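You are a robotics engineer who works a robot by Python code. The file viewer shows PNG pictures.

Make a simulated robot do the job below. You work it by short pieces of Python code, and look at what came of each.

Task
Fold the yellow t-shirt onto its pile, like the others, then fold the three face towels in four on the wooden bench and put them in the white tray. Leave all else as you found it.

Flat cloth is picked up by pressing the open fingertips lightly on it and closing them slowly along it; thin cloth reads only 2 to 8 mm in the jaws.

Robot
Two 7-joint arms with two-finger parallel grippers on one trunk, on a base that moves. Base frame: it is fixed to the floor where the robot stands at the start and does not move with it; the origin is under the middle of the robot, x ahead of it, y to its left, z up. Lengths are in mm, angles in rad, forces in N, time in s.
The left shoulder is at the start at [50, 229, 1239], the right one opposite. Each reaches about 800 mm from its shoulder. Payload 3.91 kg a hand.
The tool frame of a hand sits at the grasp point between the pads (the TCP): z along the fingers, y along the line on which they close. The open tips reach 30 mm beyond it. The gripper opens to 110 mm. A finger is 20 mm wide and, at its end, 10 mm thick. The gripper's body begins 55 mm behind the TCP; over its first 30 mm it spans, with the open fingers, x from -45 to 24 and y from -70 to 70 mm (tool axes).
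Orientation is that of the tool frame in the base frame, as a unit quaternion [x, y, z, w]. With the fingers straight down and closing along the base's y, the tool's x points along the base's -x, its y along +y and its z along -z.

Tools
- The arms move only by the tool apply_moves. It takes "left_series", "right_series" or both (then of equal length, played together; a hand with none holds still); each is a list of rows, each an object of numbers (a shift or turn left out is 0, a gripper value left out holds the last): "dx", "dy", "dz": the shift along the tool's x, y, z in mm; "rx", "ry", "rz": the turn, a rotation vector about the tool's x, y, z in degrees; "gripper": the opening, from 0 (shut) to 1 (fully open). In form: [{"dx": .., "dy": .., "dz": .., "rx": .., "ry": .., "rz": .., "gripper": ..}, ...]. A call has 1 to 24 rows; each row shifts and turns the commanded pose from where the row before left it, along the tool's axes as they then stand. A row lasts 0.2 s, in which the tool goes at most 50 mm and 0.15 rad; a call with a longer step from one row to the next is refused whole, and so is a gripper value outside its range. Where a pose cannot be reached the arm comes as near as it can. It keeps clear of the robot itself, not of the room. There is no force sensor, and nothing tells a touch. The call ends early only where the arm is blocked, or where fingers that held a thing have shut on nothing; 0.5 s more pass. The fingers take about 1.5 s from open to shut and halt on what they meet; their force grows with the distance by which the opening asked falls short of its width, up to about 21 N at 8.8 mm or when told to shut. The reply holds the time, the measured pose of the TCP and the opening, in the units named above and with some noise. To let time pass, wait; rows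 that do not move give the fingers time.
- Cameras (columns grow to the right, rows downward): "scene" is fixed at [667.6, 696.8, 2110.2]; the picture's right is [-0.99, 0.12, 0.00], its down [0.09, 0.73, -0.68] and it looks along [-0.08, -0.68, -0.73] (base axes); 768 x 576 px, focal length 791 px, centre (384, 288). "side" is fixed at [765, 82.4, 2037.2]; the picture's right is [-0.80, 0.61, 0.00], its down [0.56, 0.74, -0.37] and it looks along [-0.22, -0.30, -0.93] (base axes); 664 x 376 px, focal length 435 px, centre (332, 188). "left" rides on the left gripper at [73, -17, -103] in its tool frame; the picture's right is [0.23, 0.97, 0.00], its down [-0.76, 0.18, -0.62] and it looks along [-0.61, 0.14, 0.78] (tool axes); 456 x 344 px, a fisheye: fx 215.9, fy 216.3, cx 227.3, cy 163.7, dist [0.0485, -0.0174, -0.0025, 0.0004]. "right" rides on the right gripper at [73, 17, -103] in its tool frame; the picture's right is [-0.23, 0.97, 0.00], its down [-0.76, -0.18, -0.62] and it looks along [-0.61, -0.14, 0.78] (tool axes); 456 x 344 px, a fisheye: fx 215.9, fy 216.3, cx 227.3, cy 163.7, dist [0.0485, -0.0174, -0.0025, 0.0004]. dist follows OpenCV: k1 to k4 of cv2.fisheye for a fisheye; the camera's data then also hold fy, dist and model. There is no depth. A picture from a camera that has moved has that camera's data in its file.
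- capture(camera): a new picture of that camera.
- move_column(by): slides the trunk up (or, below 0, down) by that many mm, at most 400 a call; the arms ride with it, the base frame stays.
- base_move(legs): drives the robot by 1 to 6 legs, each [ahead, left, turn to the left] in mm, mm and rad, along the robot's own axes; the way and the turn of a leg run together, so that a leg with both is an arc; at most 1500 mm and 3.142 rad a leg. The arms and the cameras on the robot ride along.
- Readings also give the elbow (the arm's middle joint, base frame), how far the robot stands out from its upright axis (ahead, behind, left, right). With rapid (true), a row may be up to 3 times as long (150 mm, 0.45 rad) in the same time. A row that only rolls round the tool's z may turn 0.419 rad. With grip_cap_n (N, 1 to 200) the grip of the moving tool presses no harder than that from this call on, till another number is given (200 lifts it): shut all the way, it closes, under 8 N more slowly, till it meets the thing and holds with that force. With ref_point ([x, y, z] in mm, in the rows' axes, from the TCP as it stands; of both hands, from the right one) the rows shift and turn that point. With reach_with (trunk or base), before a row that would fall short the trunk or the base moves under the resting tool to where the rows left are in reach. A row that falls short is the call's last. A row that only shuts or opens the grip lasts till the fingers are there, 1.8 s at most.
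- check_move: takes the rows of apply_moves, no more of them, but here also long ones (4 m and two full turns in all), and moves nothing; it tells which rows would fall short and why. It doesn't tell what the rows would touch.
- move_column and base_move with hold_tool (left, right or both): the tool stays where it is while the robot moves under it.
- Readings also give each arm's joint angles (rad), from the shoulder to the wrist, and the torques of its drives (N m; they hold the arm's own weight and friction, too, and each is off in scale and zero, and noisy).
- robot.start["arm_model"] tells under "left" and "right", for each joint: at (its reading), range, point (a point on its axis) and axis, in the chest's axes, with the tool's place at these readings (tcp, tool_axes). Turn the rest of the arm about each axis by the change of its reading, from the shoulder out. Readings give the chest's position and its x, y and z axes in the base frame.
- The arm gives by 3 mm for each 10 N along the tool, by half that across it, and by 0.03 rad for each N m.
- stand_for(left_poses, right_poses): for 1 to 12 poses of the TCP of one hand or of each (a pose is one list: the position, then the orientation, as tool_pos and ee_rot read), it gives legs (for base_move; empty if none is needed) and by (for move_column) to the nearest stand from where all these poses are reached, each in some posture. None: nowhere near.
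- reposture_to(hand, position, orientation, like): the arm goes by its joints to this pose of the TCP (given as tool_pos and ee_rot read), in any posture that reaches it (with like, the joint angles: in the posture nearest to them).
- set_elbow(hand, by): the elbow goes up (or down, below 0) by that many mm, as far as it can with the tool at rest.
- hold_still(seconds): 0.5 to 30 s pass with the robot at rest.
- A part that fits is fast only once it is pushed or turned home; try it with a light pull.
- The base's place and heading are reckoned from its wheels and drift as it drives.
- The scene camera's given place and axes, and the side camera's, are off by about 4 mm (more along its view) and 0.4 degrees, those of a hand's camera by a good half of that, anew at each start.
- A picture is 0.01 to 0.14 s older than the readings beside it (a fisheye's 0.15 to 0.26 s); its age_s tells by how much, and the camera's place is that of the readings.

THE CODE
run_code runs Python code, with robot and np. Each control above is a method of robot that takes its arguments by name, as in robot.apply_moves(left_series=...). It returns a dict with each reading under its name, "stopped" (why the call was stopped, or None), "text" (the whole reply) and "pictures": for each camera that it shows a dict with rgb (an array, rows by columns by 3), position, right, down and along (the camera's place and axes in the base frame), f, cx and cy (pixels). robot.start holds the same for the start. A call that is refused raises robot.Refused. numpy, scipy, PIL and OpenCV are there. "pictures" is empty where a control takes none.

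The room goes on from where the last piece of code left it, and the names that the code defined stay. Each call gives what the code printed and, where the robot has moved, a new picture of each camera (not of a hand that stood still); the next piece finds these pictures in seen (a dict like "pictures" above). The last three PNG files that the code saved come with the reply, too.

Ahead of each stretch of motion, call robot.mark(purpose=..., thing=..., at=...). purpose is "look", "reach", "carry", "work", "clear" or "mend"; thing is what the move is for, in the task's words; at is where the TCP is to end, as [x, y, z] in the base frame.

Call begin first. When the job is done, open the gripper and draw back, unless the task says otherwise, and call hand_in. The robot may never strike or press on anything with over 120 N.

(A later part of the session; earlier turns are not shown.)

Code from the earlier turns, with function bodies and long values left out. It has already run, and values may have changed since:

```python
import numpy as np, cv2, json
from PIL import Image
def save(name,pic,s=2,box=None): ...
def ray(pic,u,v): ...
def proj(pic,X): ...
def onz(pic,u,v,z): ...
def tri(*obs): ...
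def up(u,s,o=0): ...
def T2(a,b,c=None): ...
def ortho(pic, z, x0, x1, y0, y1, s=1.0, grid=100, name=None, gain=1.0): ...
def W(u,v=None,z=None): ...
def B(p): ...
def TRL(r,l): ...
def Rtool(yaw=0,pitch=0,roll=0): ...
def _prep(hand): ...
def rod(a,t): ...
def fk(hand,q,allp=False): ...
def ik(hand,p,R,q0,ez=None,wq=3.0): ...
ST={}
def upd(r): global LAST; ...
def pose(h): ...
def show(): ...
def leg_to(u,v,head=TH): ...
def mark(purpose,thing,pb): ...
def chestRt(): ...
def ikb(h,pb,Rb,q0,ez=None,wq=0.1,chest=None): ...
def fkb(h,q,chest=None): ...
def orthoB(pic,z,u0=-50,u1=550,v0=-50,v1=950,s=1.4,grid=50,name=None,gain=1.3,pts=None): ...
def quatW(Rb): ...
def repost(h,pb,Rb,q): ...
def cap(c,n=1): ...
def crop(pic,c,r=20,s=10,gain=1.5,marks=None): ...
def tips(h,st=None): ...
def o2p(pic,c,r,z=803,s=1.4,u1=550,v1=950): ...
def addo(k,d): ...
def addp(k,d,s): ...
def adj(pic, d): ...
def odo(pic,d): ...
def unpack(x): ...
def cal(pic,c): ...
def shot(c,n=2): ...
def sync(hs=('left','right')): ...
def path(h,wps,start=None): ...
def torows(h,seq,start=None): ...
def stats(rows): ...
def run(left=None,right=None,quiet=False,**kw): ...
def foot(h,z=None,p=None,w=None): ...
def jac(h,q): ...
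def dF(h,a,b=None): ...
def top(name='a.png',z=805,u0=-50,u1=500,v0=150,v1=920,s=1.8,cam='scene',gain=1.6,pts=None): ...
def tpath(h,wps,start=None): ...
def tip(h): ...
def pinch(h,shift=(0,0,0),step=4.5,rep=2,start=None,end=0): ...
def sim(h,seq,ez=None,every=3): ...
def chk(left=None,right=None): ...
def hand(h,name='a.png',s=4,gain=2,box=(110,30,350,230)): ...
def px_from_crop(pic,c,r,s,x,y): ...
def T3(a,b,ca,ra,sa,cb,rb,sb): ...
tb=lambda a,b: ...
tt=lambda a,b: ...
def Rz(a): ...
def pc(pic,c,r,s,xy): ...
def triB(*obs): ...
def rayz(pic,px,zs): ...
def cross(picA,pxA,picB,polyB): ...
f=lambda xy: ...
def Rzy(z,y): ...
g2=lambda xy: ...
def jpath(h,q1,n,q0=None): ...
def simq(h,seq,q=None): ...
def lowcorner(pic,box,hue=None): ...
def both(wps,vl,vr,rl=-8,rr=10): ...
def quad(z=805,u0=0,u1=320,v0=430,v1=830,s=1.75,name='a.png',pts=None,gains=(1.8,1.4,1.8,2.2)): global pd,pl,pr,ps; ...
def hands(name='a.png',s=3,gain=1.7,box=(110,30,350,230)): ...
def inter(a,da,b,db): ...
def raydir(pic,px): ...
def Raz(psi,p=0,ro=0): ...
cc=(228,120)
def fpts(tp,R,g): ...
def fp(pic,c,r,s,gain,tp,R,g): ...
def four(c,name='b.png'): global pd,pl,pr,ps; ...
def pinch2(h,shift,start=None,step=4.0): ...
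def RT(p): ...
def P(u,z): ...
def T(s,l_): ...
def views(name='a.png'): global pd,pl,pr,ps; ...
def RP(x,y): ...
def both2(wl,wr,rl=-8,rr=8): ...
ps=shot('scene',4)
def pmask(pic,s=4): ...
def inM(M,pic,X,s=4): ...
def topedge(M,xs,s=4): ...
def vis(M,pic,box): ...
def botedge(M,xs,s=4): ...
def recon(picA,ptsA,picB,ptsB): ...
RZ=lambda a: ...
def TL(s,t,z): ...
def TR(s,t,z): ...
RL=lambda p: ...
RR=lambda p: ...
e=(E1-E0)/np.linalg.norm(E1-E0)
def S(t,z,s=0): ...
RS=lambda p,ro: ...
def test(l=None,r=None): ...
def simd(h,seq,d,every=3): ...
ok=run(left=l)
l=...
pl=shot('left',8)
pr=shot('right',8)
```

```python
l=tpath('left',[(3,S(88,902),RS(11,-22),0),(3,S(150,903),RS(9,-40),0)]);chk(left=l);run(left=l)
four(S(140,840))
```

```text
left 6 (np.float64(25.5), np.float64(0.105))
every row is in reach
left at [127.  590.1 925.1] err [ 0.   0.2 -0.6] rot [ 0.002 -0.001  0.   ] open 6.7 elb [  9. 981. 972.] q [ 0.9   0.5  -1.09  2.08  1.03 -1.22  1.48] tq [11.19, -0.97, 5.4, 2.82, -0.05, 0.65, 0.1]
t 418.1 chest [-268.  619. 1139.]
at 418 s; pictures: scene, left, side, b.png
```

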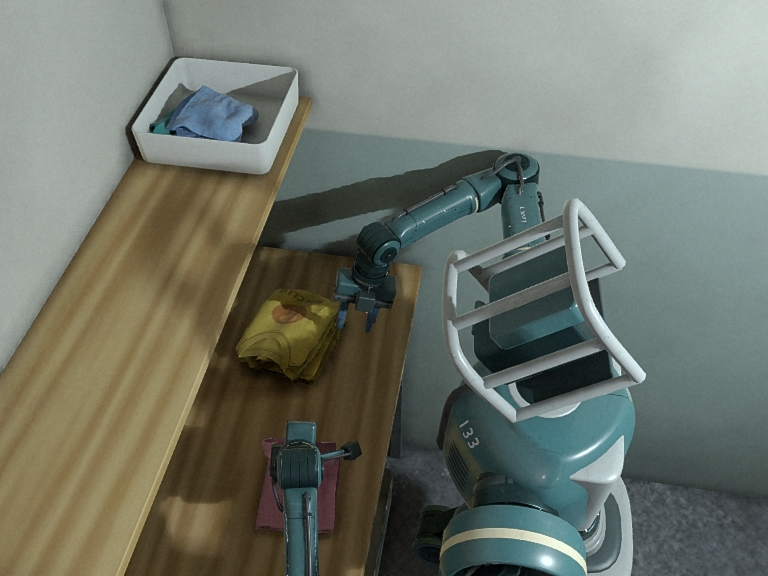

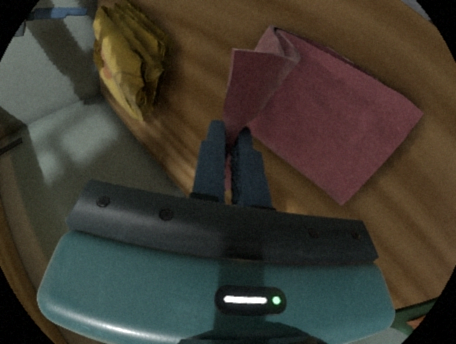

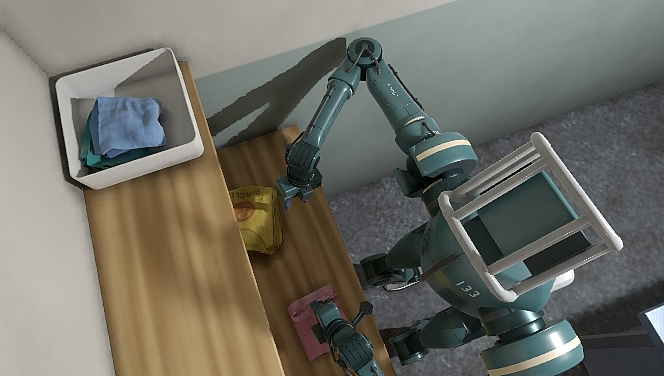

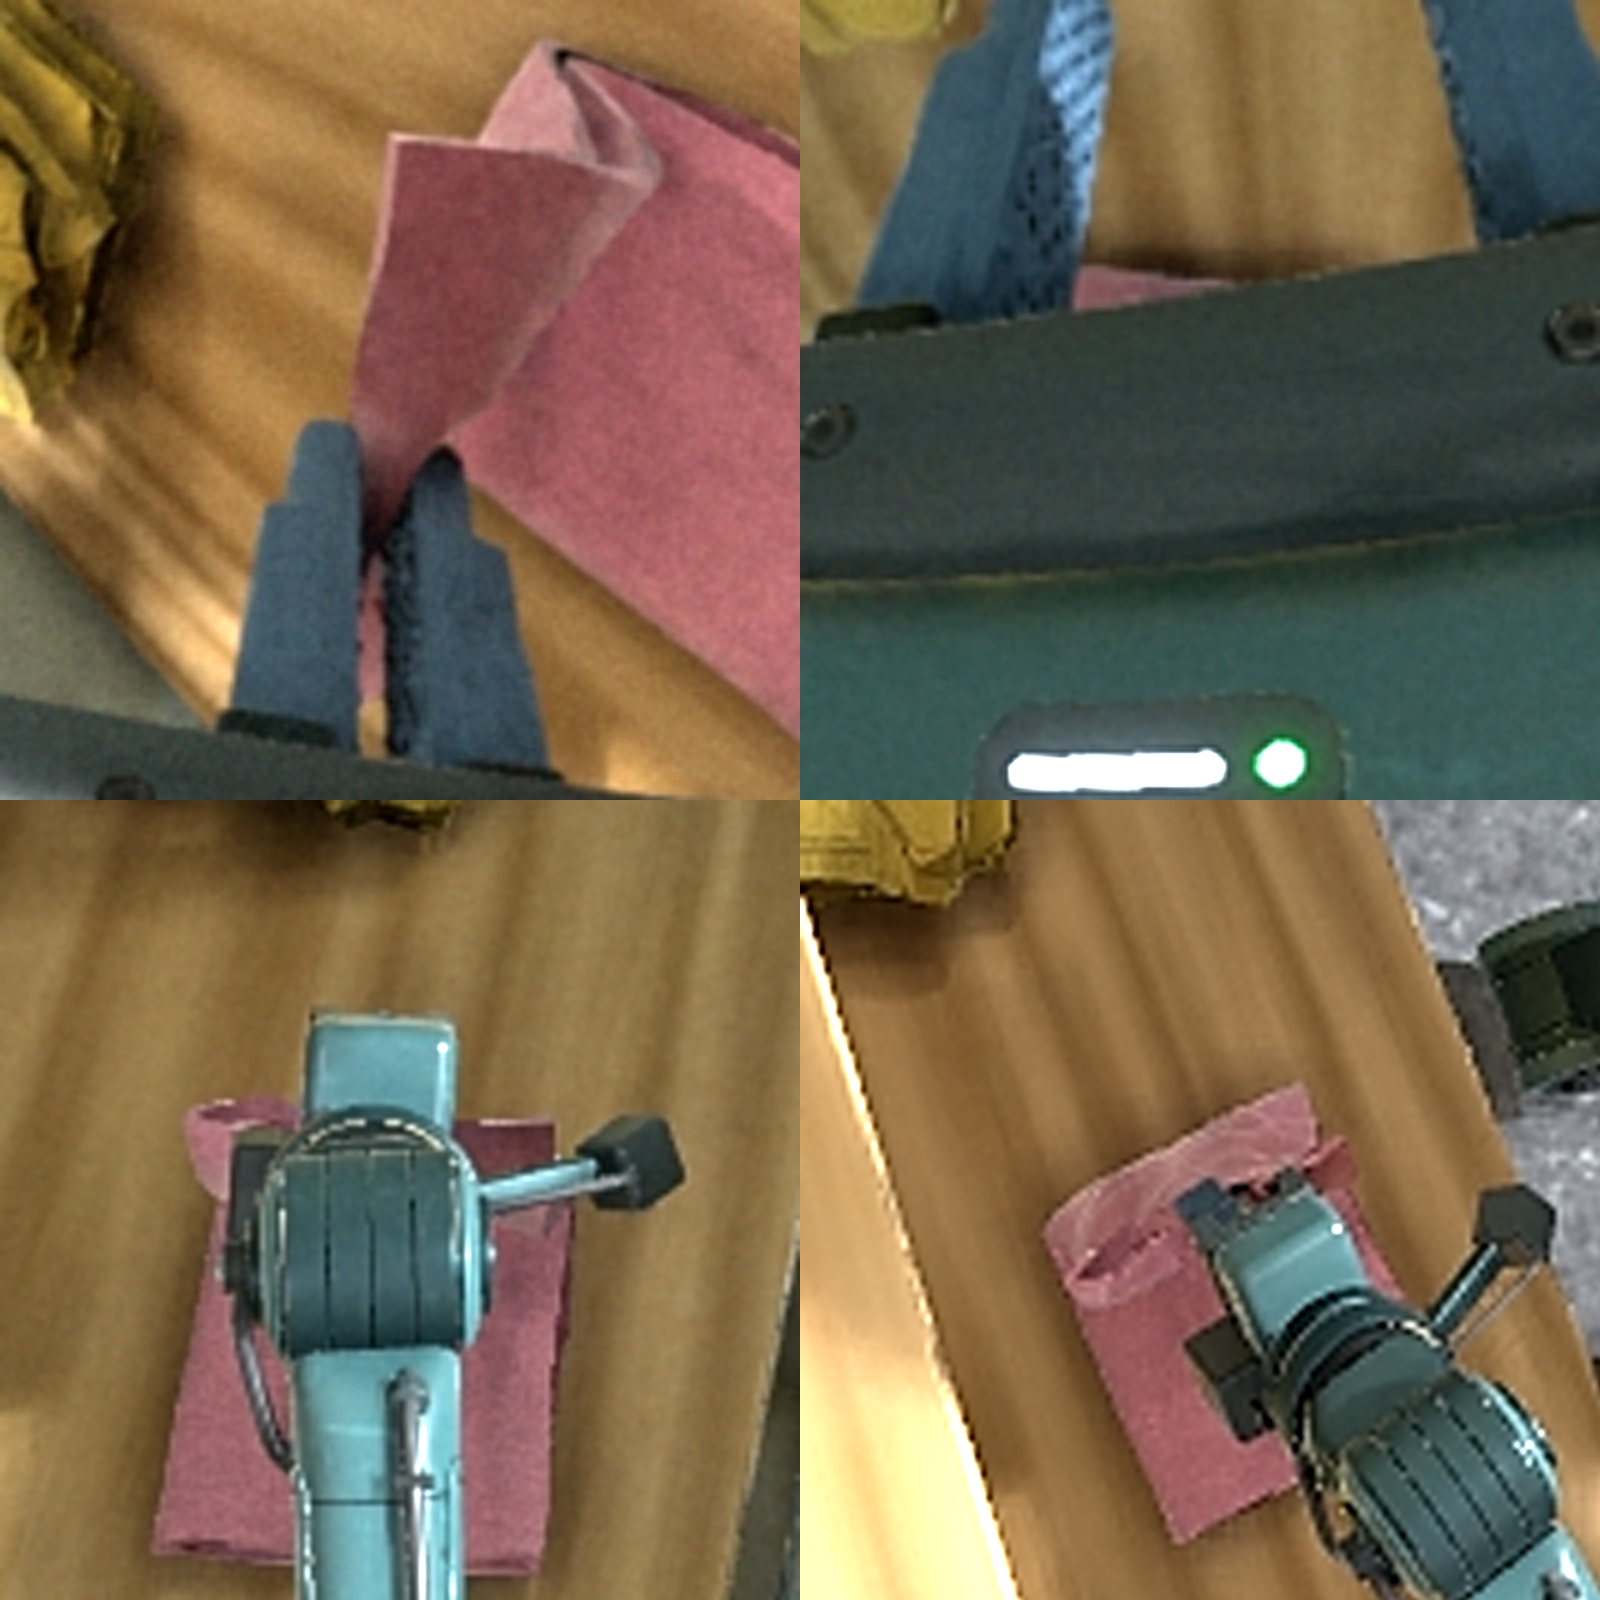

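```python
pd=shot('side',8);ps=shot('scene',8);pl=shot('left',6)
c=proj(pd,W([135,560,870]));c2=proj(ps,W([135,560,890]))
Image.fromarray(np.hstack([crop(pd,c,36,13,1.7),crop(pl,(250,95),78,6,2.0)])).save('a.png')
Image.fromarray(crop(ps,c2,50,10,2)).save('c.png')
```

```text
at 418 s; pictures: a.png, c.png
```

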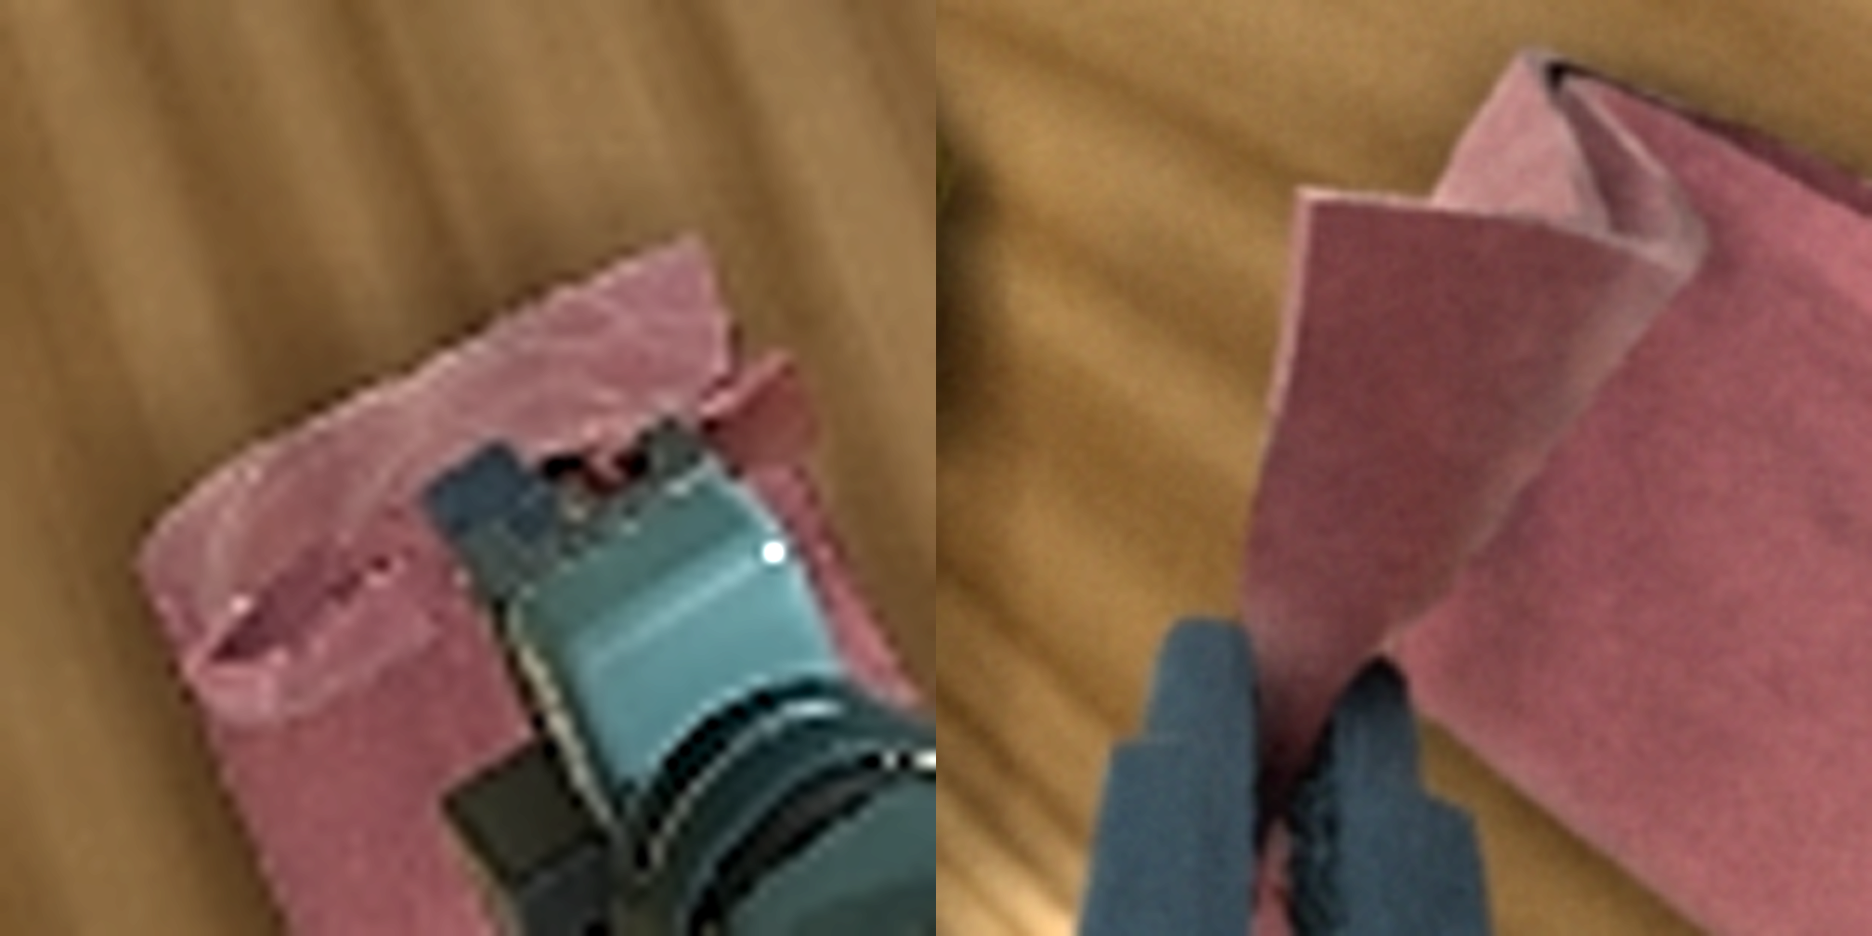

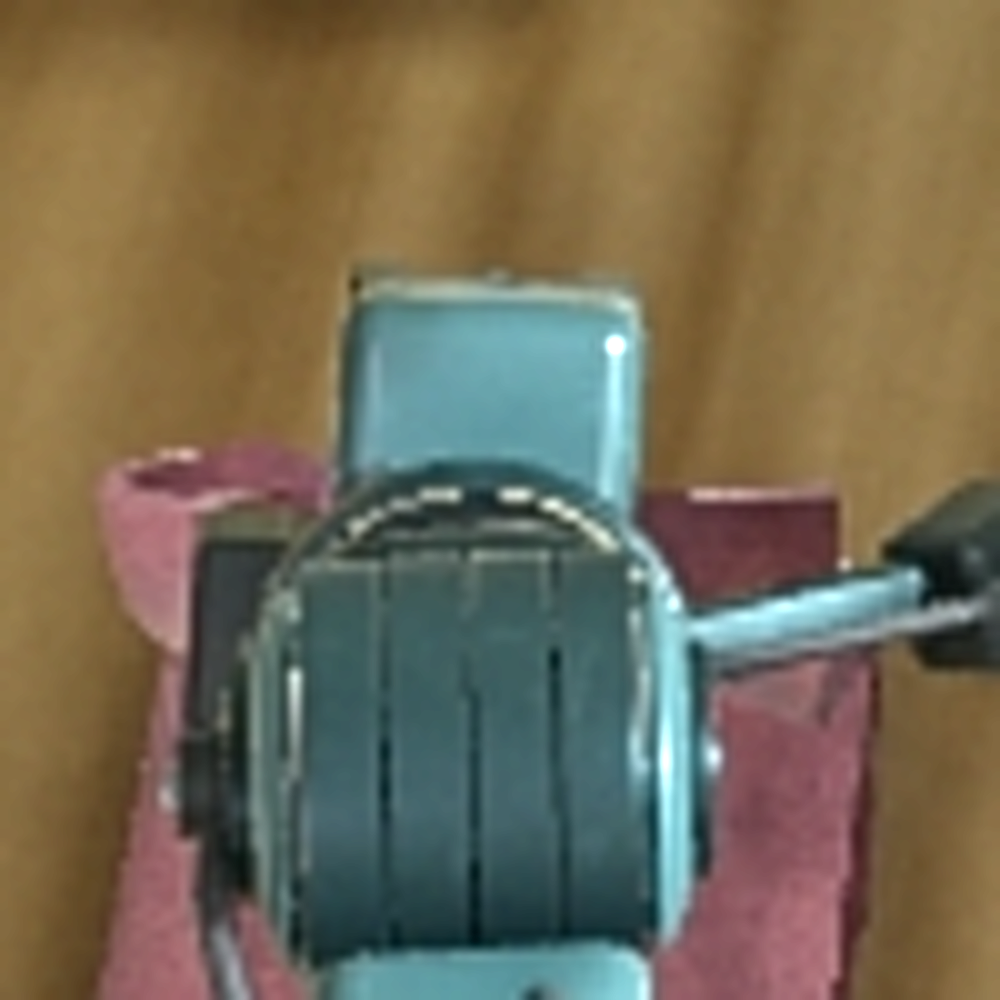

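```python
l=tpath('left',[(2,S(193,890),RS(8,-48),0),(2,S(226,858),RS(8,-52),0)]);chk(left=l);run(left=l)
four(S(200,830))
quad(808,20,260,470,760,2.2,'a.png')
```

```text
left 4 (np.float64(25.4), np.float64(0.07))
every row is in reach
left at [123.3 670.5 875.8] err [ 0.9  0.4 -0.5] rot [ 0.006 -0.004  0.002] open 6.5 elb [ -79. 1066.  965.] q [ 0.62  0.83 -0.98  2.1   1.27 -0.83  1.08] tq [9.25, 2.03, 5.31, 3.96, 0.18, 0.7, 0.11]
t 419.6 chest [-268.  619. 1139.]
at 420 s; pictures: scene, left, side, b.png, a.png
```

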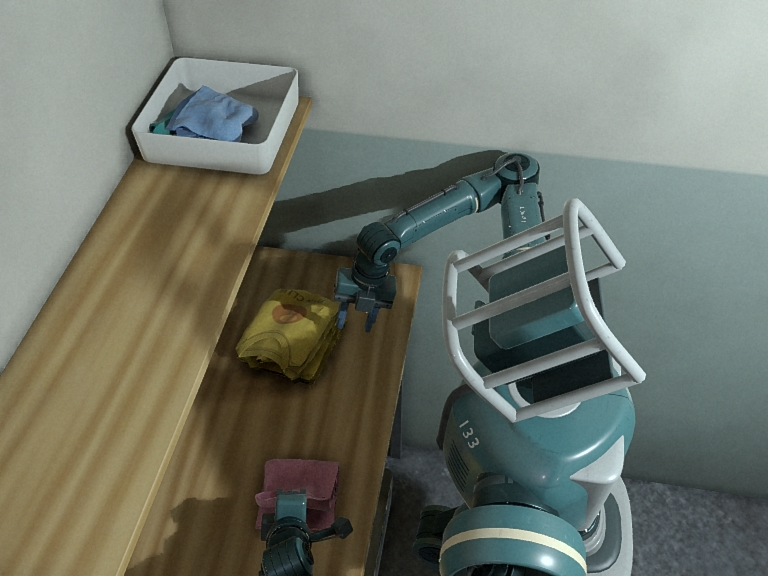

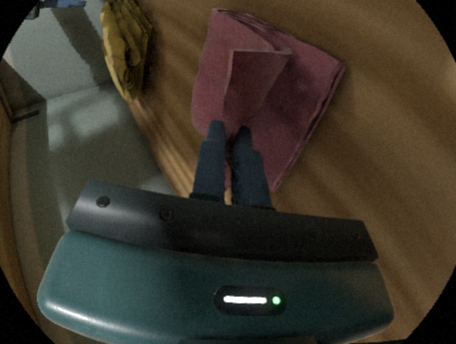

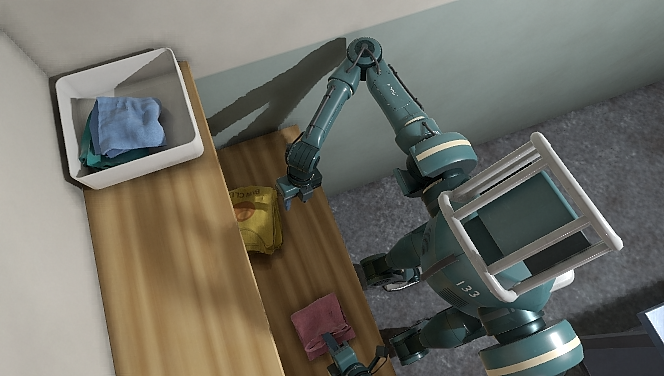

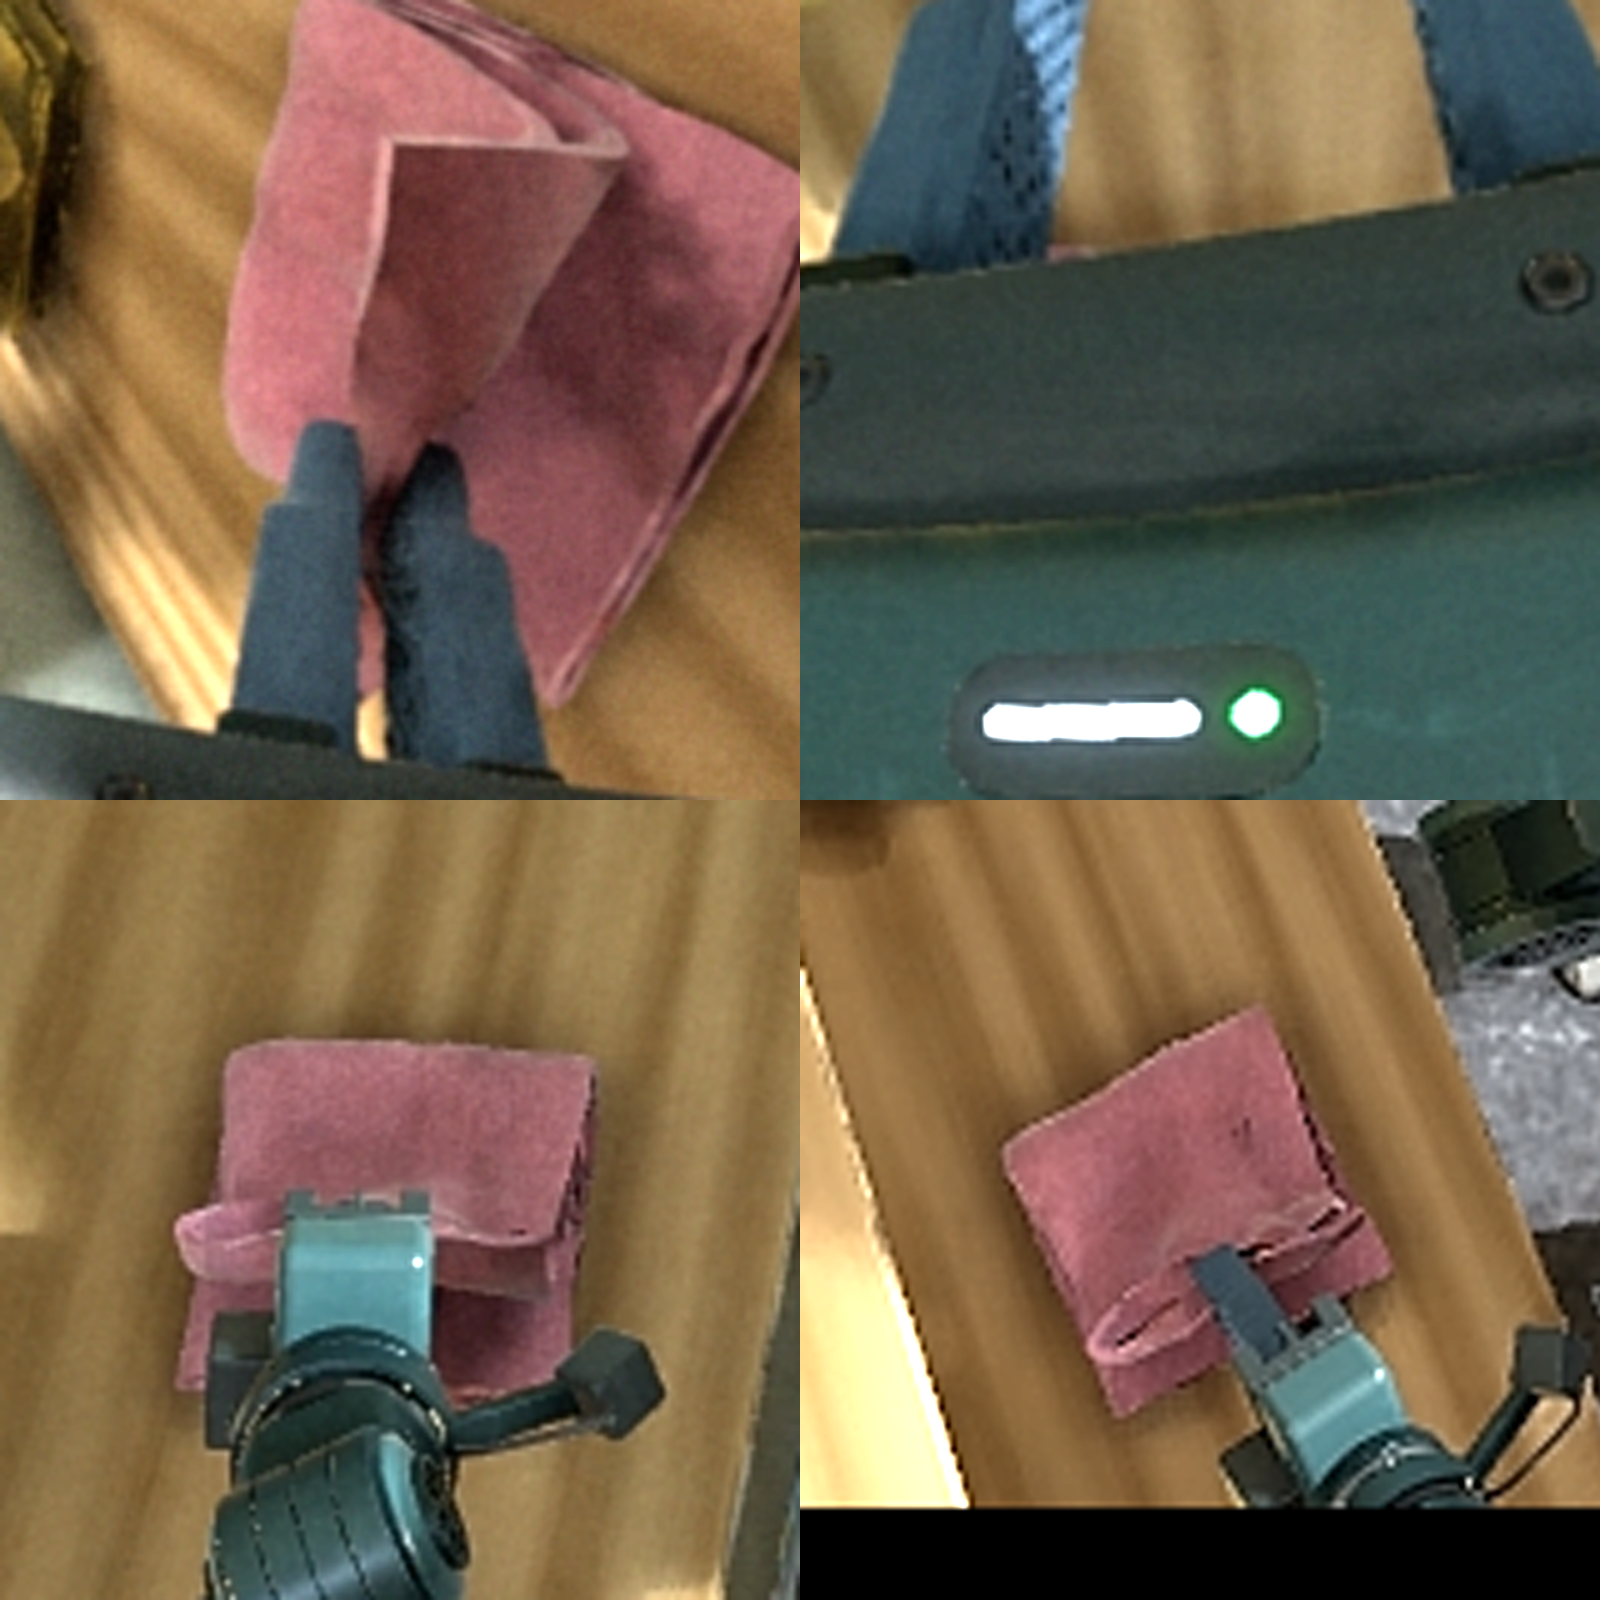

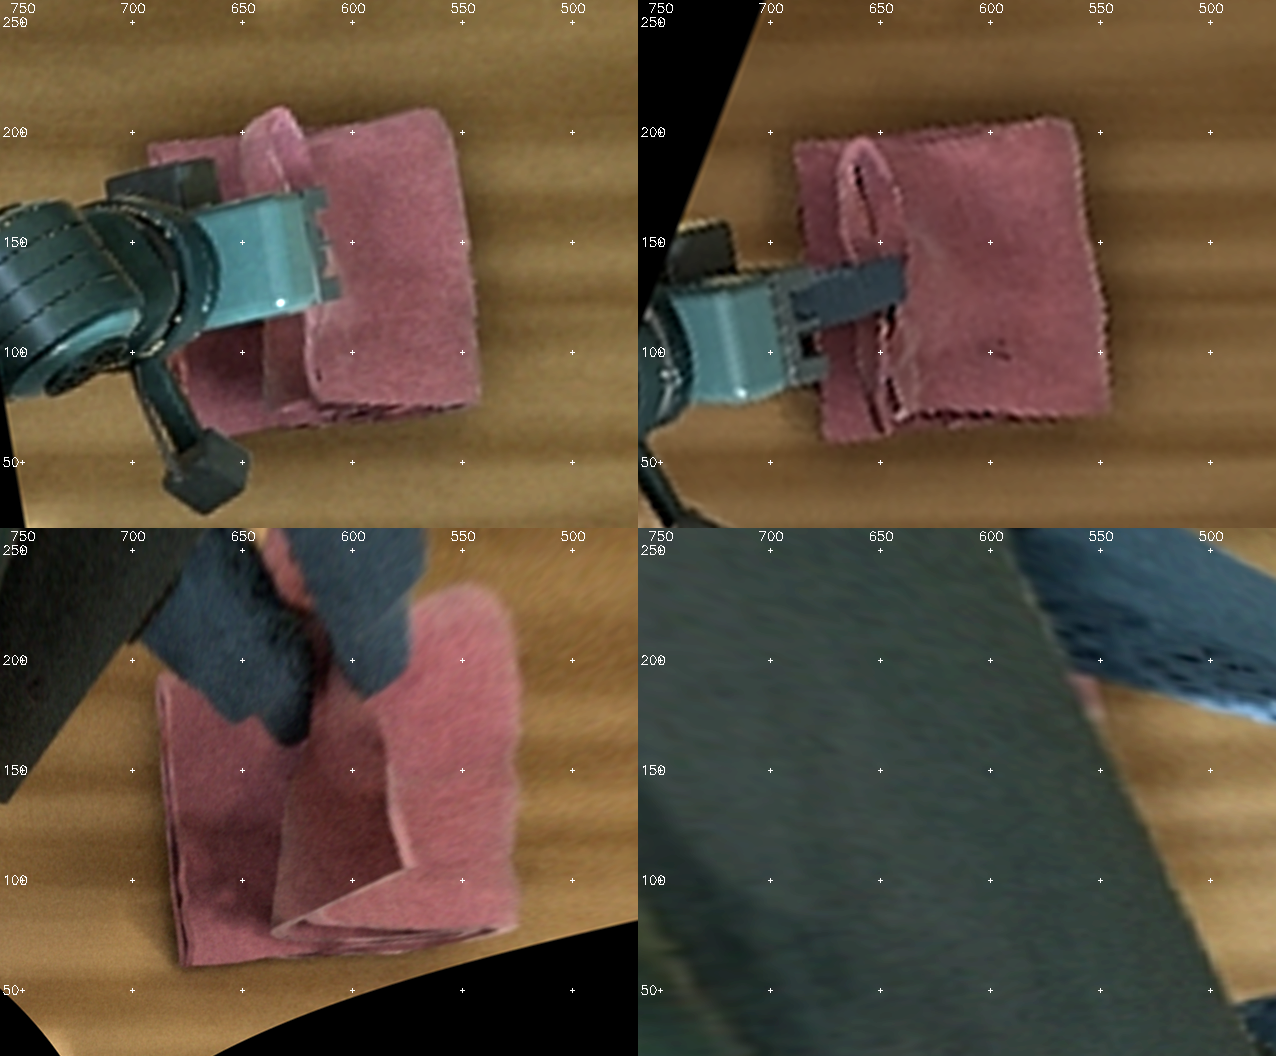

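```python
Rf=RS(8,-55)
l=tpath('left',[(3,S(233,826,-1),Rf,0)])
l2=tpath('left',[(2,S(234,830,-1),Rf,18),(5,S(276,830,-1),Rf,18),(3,S(312,865,-2),RS(8,-48),26)],start=l[-1]);chk(left=l+l2)
run(left=l,quiet=True)
mark('clear','pink face towel',S(312,865,-2))
run(left=l2)
four(S(200,815))
quad(812,20,260,470,760,2.2,'a.png')
```

```text
left 13 (np.float64(21.1), np.float64(0.041))
every row is in reach
left at [115.2 754.3 885. ] err [ 0.3 -0.2  0.1] rot [ 0.001 -0.     0.003] open 26.9 elb [-121. 1117. 1014.] q [ 0.58  1.09 -0.89  2.15  1.52 -0.83  0.88] tq [8.16, 4.75, 5.73, 3.16, 0.4, 0.54, 0.12]
t 423.8 chest [-268.  619. 1139.]
at 424 s; pictures: scene, left, side, b.png, a.png
```

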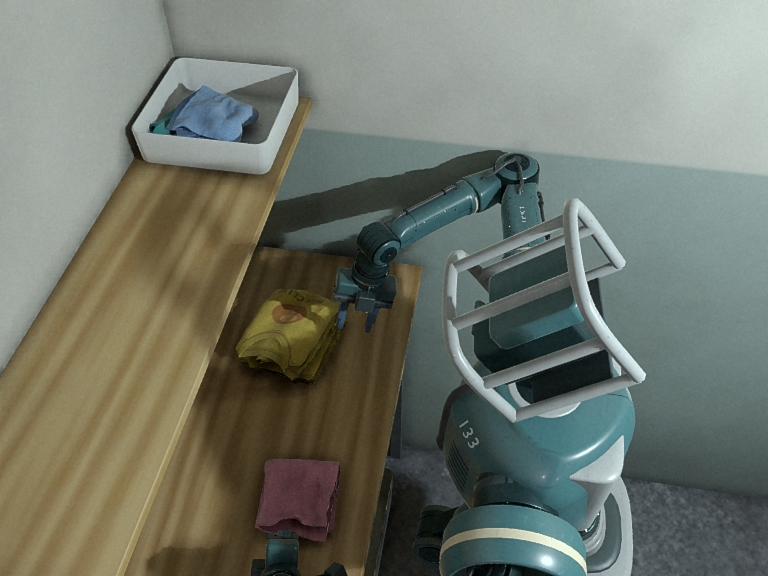

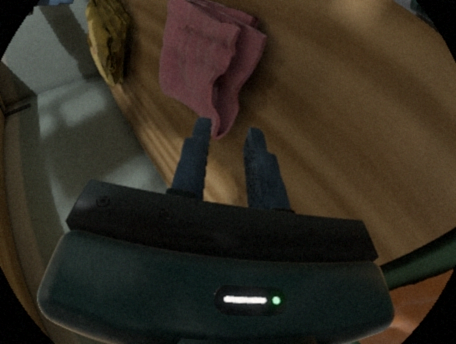

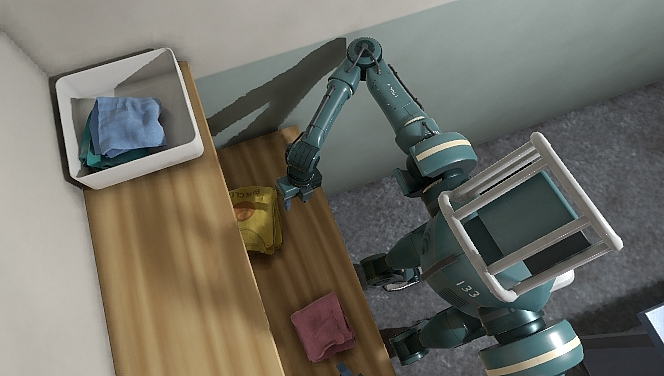

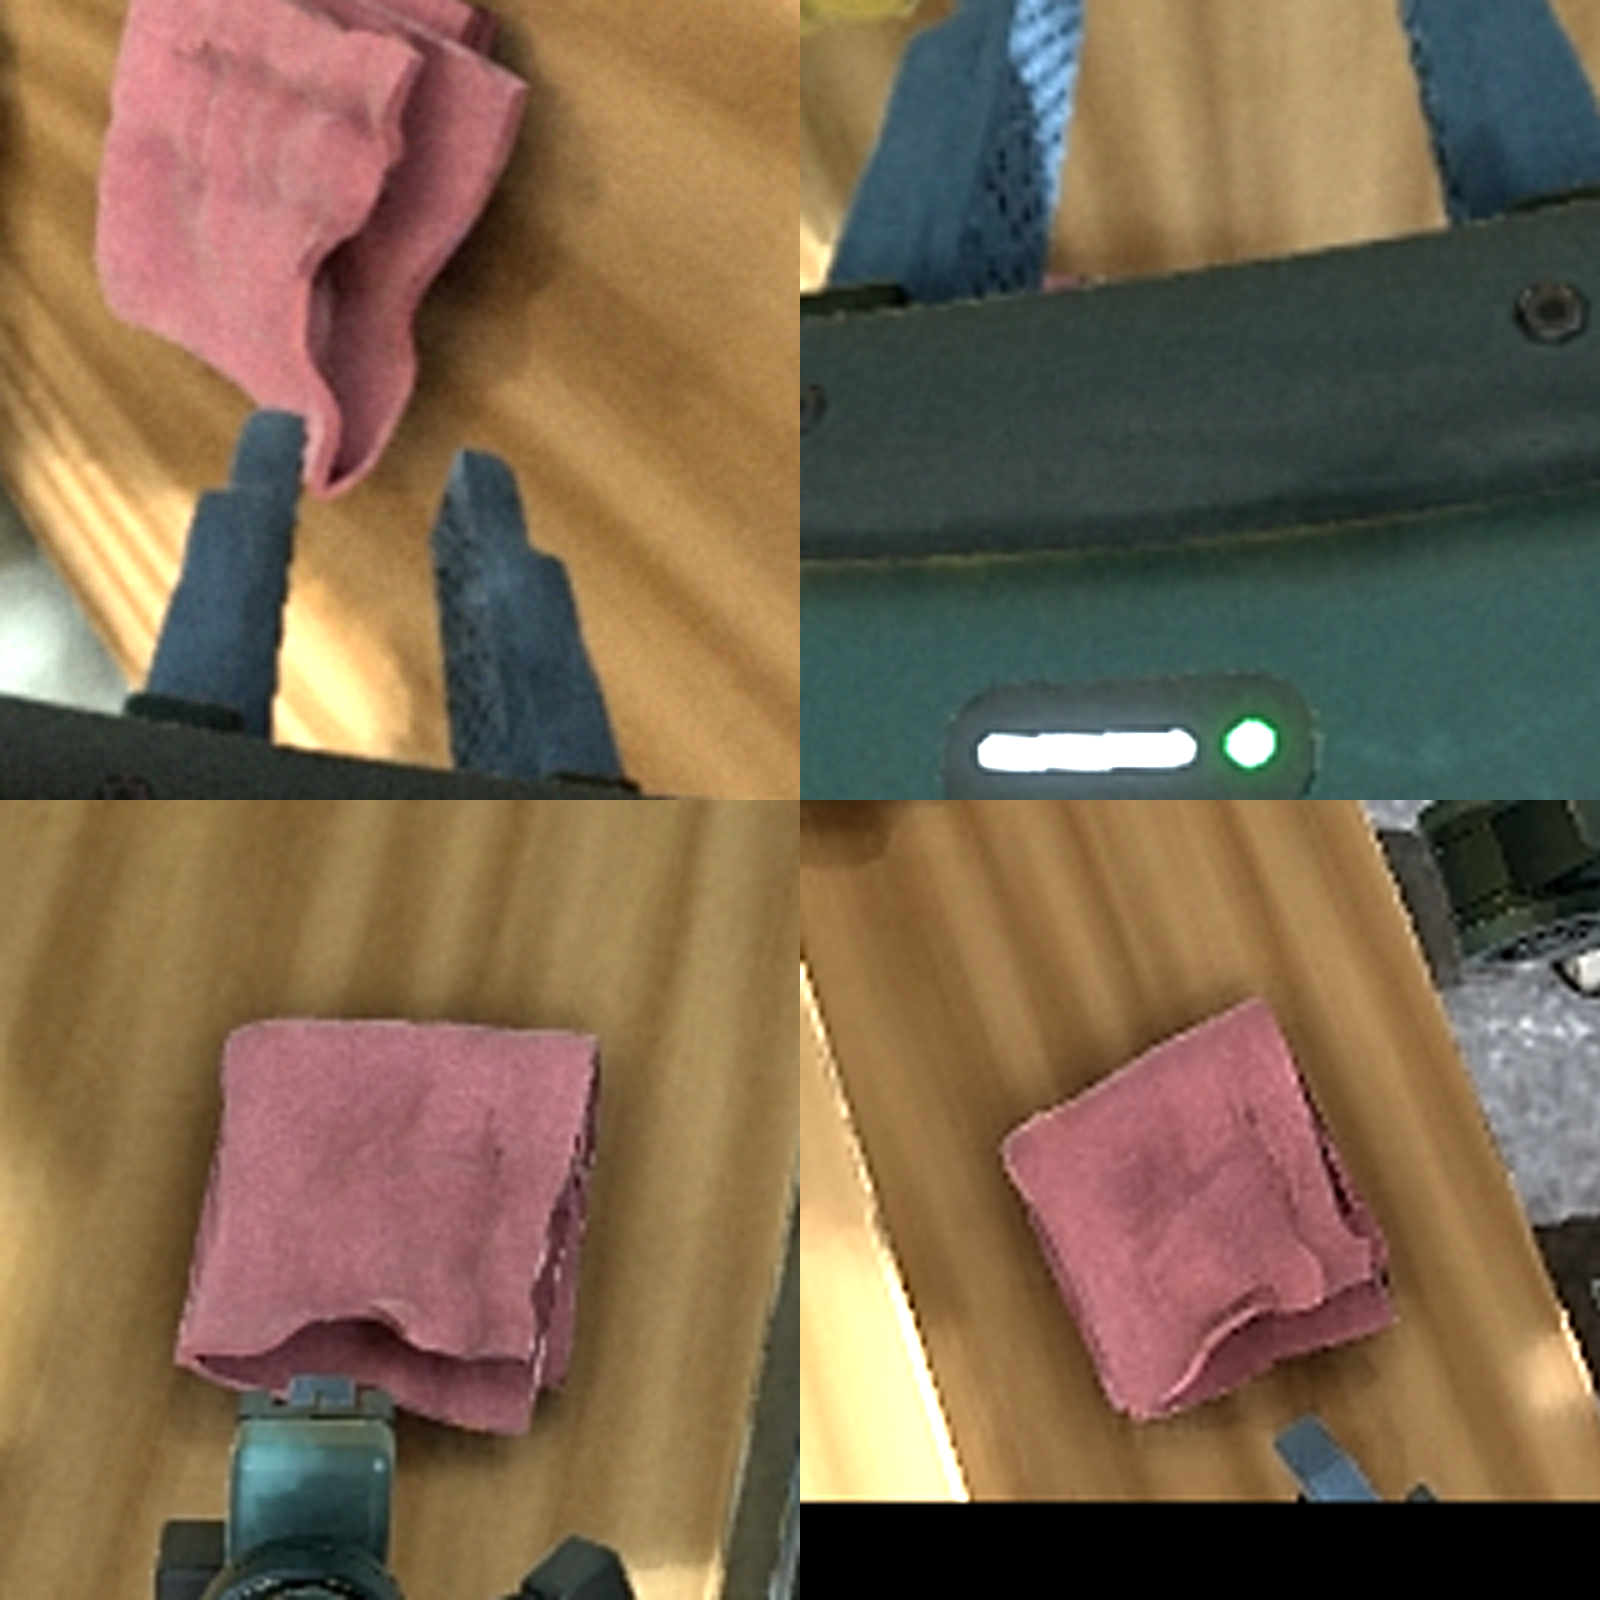

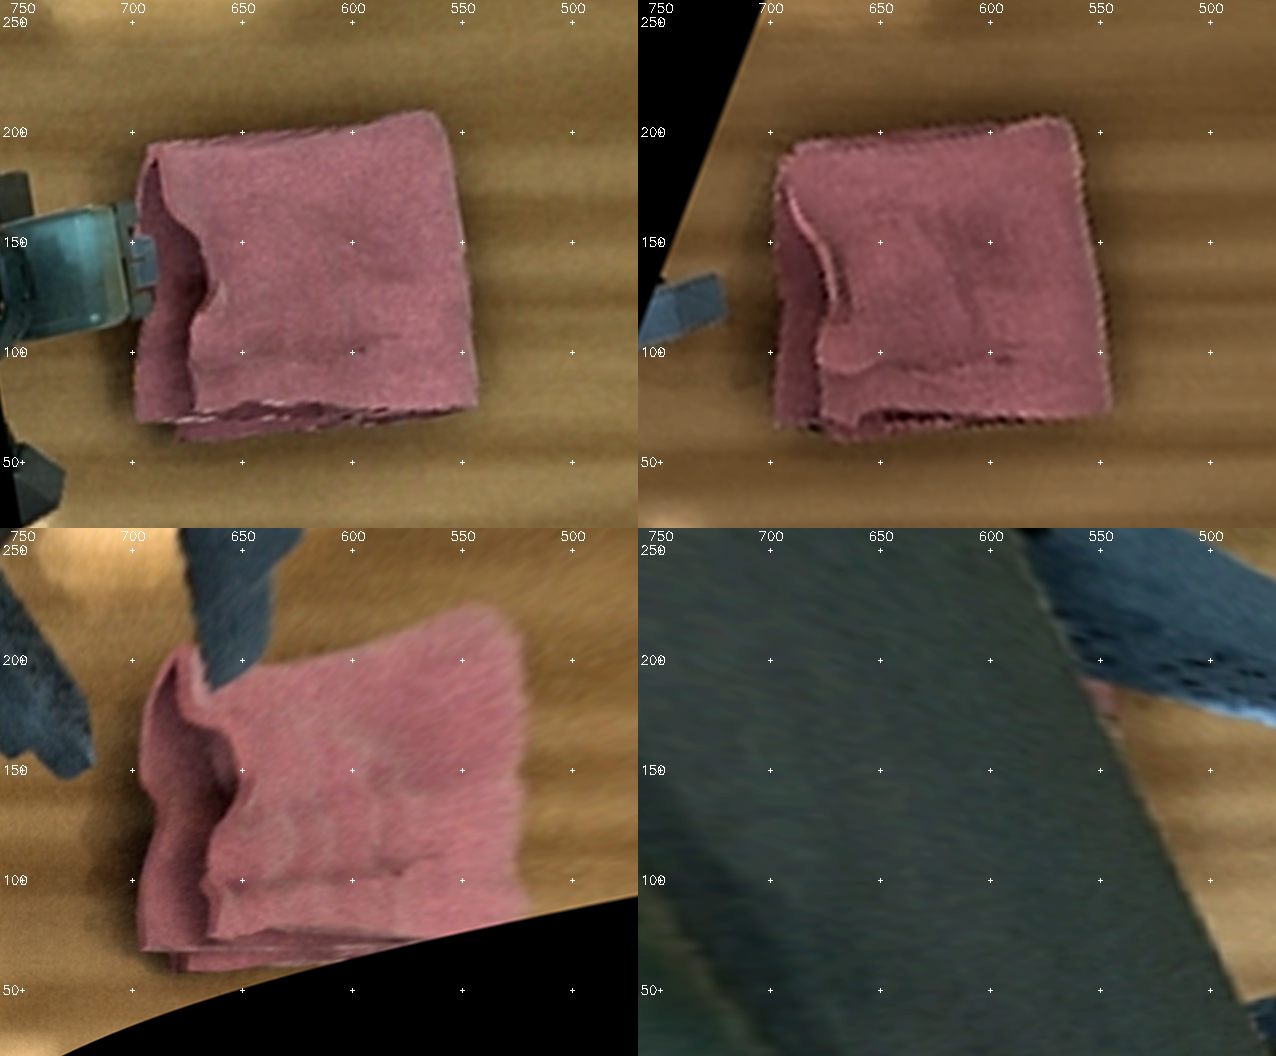

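```python
RR_=RZ(7)@Rtool(180,2,11)
mark('reach','pink face towel',(137,567,804))
r=tpath('right',[(6,(108,430,905),Rtool(150,6,7),46),(6,(136,567,850),RR_,46)])
chk(right=r);sim('right',r,every=4);run(right=r)
pr=shot('right',3);pl=shot('left',3);ps=shot('scene',3)
tr=np.array([137,567,804.])
Image.fromarray(np.hstack([orthoB(p,812,50,240,510,720,3,gain=g,pts=fpts(tr,RR_,46)) for p,g in((pr,2.4),(pl,1.8),(ps,2.0))])).save('a.png')
Image.fromarray(fp(pr,cc,100,4,2.4,tr,RR_,46)).save('b.png')
```

```text
right 12 (np.float64(27.4), np.float64(0.14))
every row is in reach
right 3 [ 1.82  1.2  -1.9   2.28  1.5  -1.26 -1.25] 0.0 elb [ -90.  108. 1164.] wr [  71.  359. 1124.]
right 7 [ 1.75  0.87 -1.87  2.17  1.54 -1.2  -1.54] 0.0 elb [  -6.  165. 1172.] wr [  98.  441. 1112.]
right 11 [ 1.62  0.55 -1.87  1.92  1.55 -1.11 -1.9 ] 0.0 elb [  57.  245. 1146.] wr [ 134.  524. 1066.]
right at [135.2 561.3 879.4] err [-0.4  0.1 -0. ] rot [-0.001  0.005 -0.   ] open 44.2 elb [  58.  247. 1152.] q [ 1.64  0.54 -1.89  1.92  1.57 -1.09 -1.9 ] tq [12.84, 0.32, 5.07, 0.51, -0.02, 0.13, 0.08]
t 426.7 chest [-268.  619. 1138.]
at 427 s; pictures: scene, right, side, a.png, b.png
```

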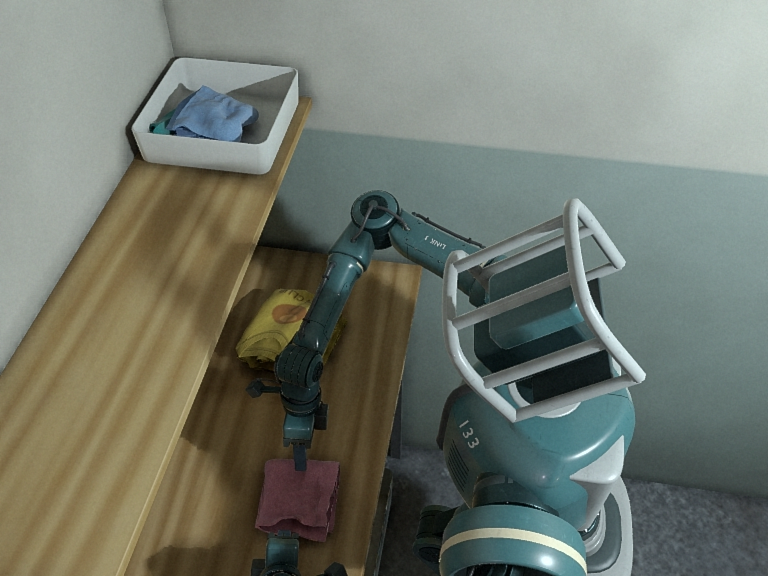

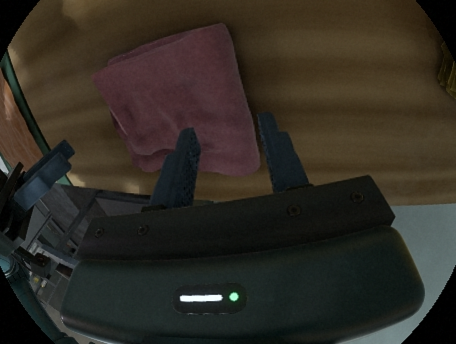

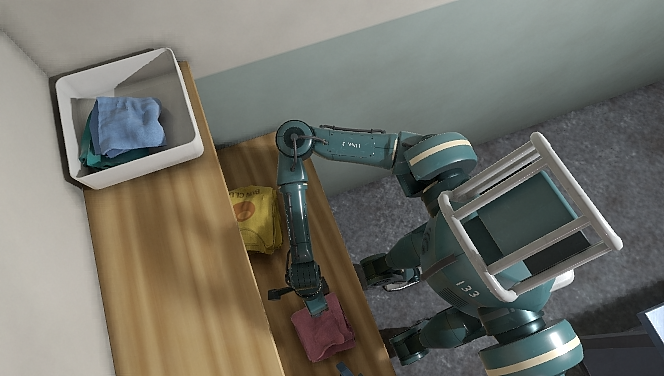

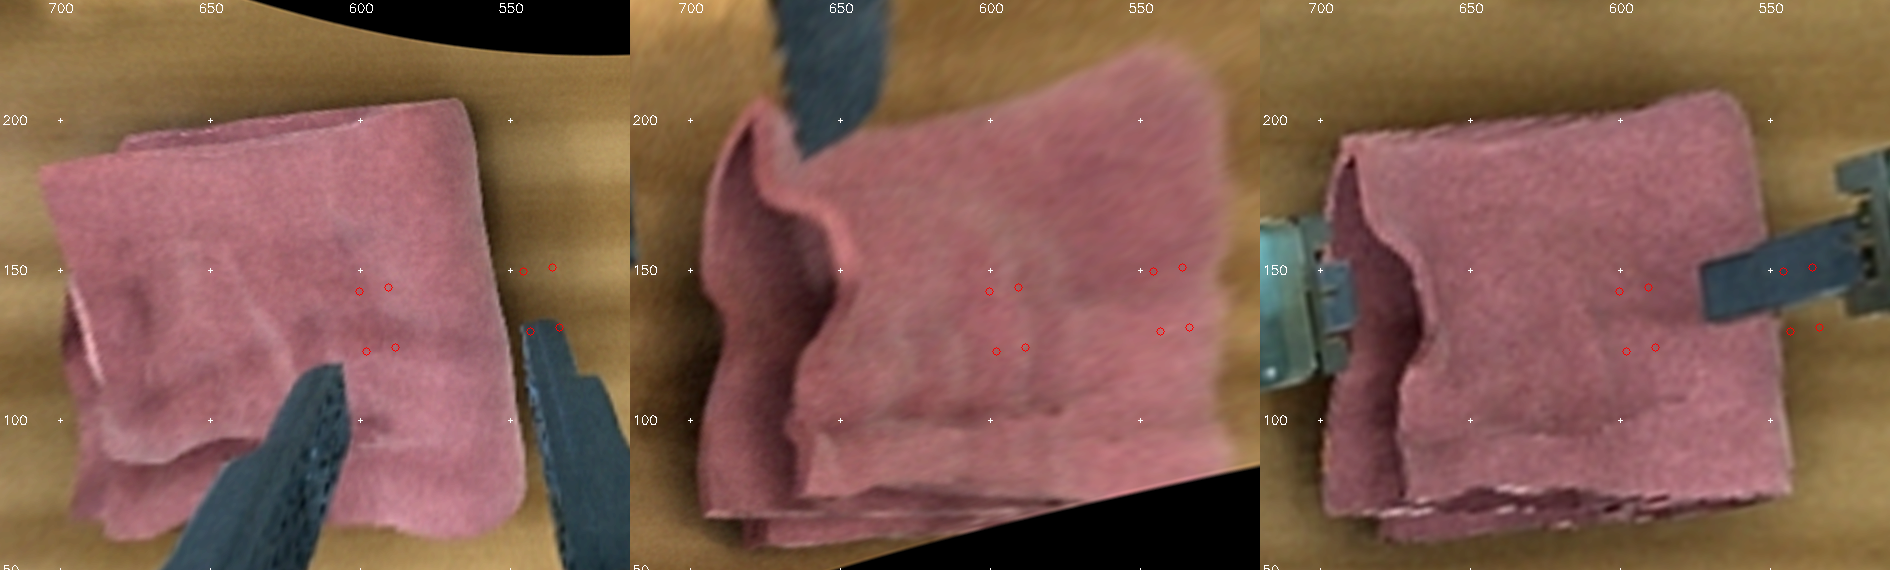

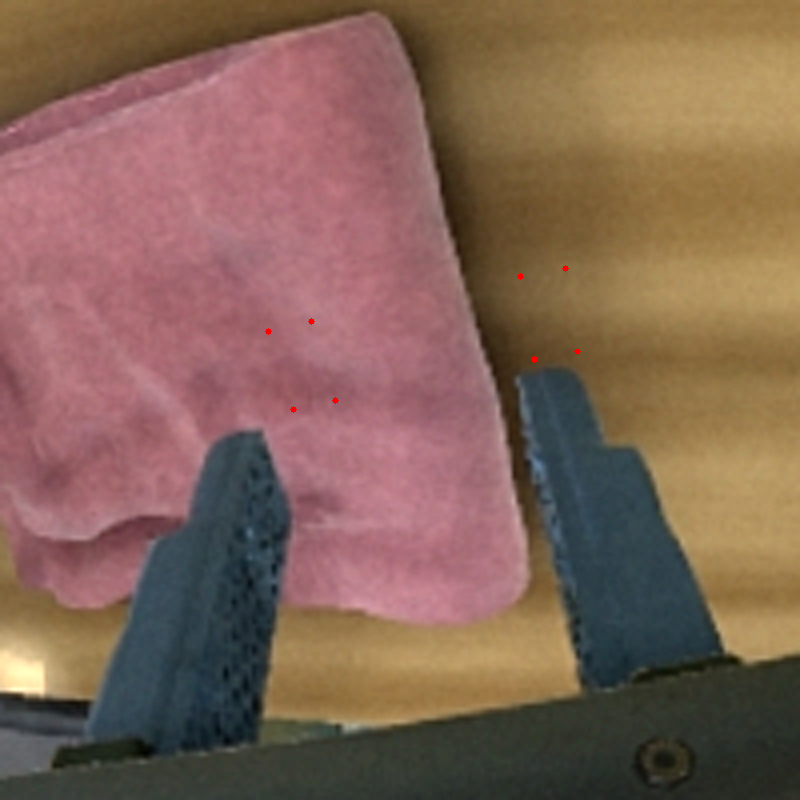

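```python
A0=dict(ST)
r=tpath('right',[(3,(137,569,816),RR_,46),(2,(137,569,804),RR_,46)]);run(right=r);print(dF('right',A0),tip('right'))
pr=shot('right',3);Image.fromarray(crop(pr,cc,100,4,2.4)).save('b.png')
```

```text
right at [136.4 563.5 836.1] err [-0.3  0.3  2.7] rot [ 0.005  0.004 -0.002] open 44.2 elb [  61.  254. 1126.] q [ 1.55  0.52 -1.93  1.87  1.48 -1.03 -1.9 ] tq [10.38, 0.3, 4.03, 0.32, -0.06, 0.22, -0.01]
t 427.9 chest [-268.  619. 1138.]
[-0.4 -1.4  6. ] [136.6 569.4 806.7]
at 428 s; pictures: scene, right, side, b.png
```

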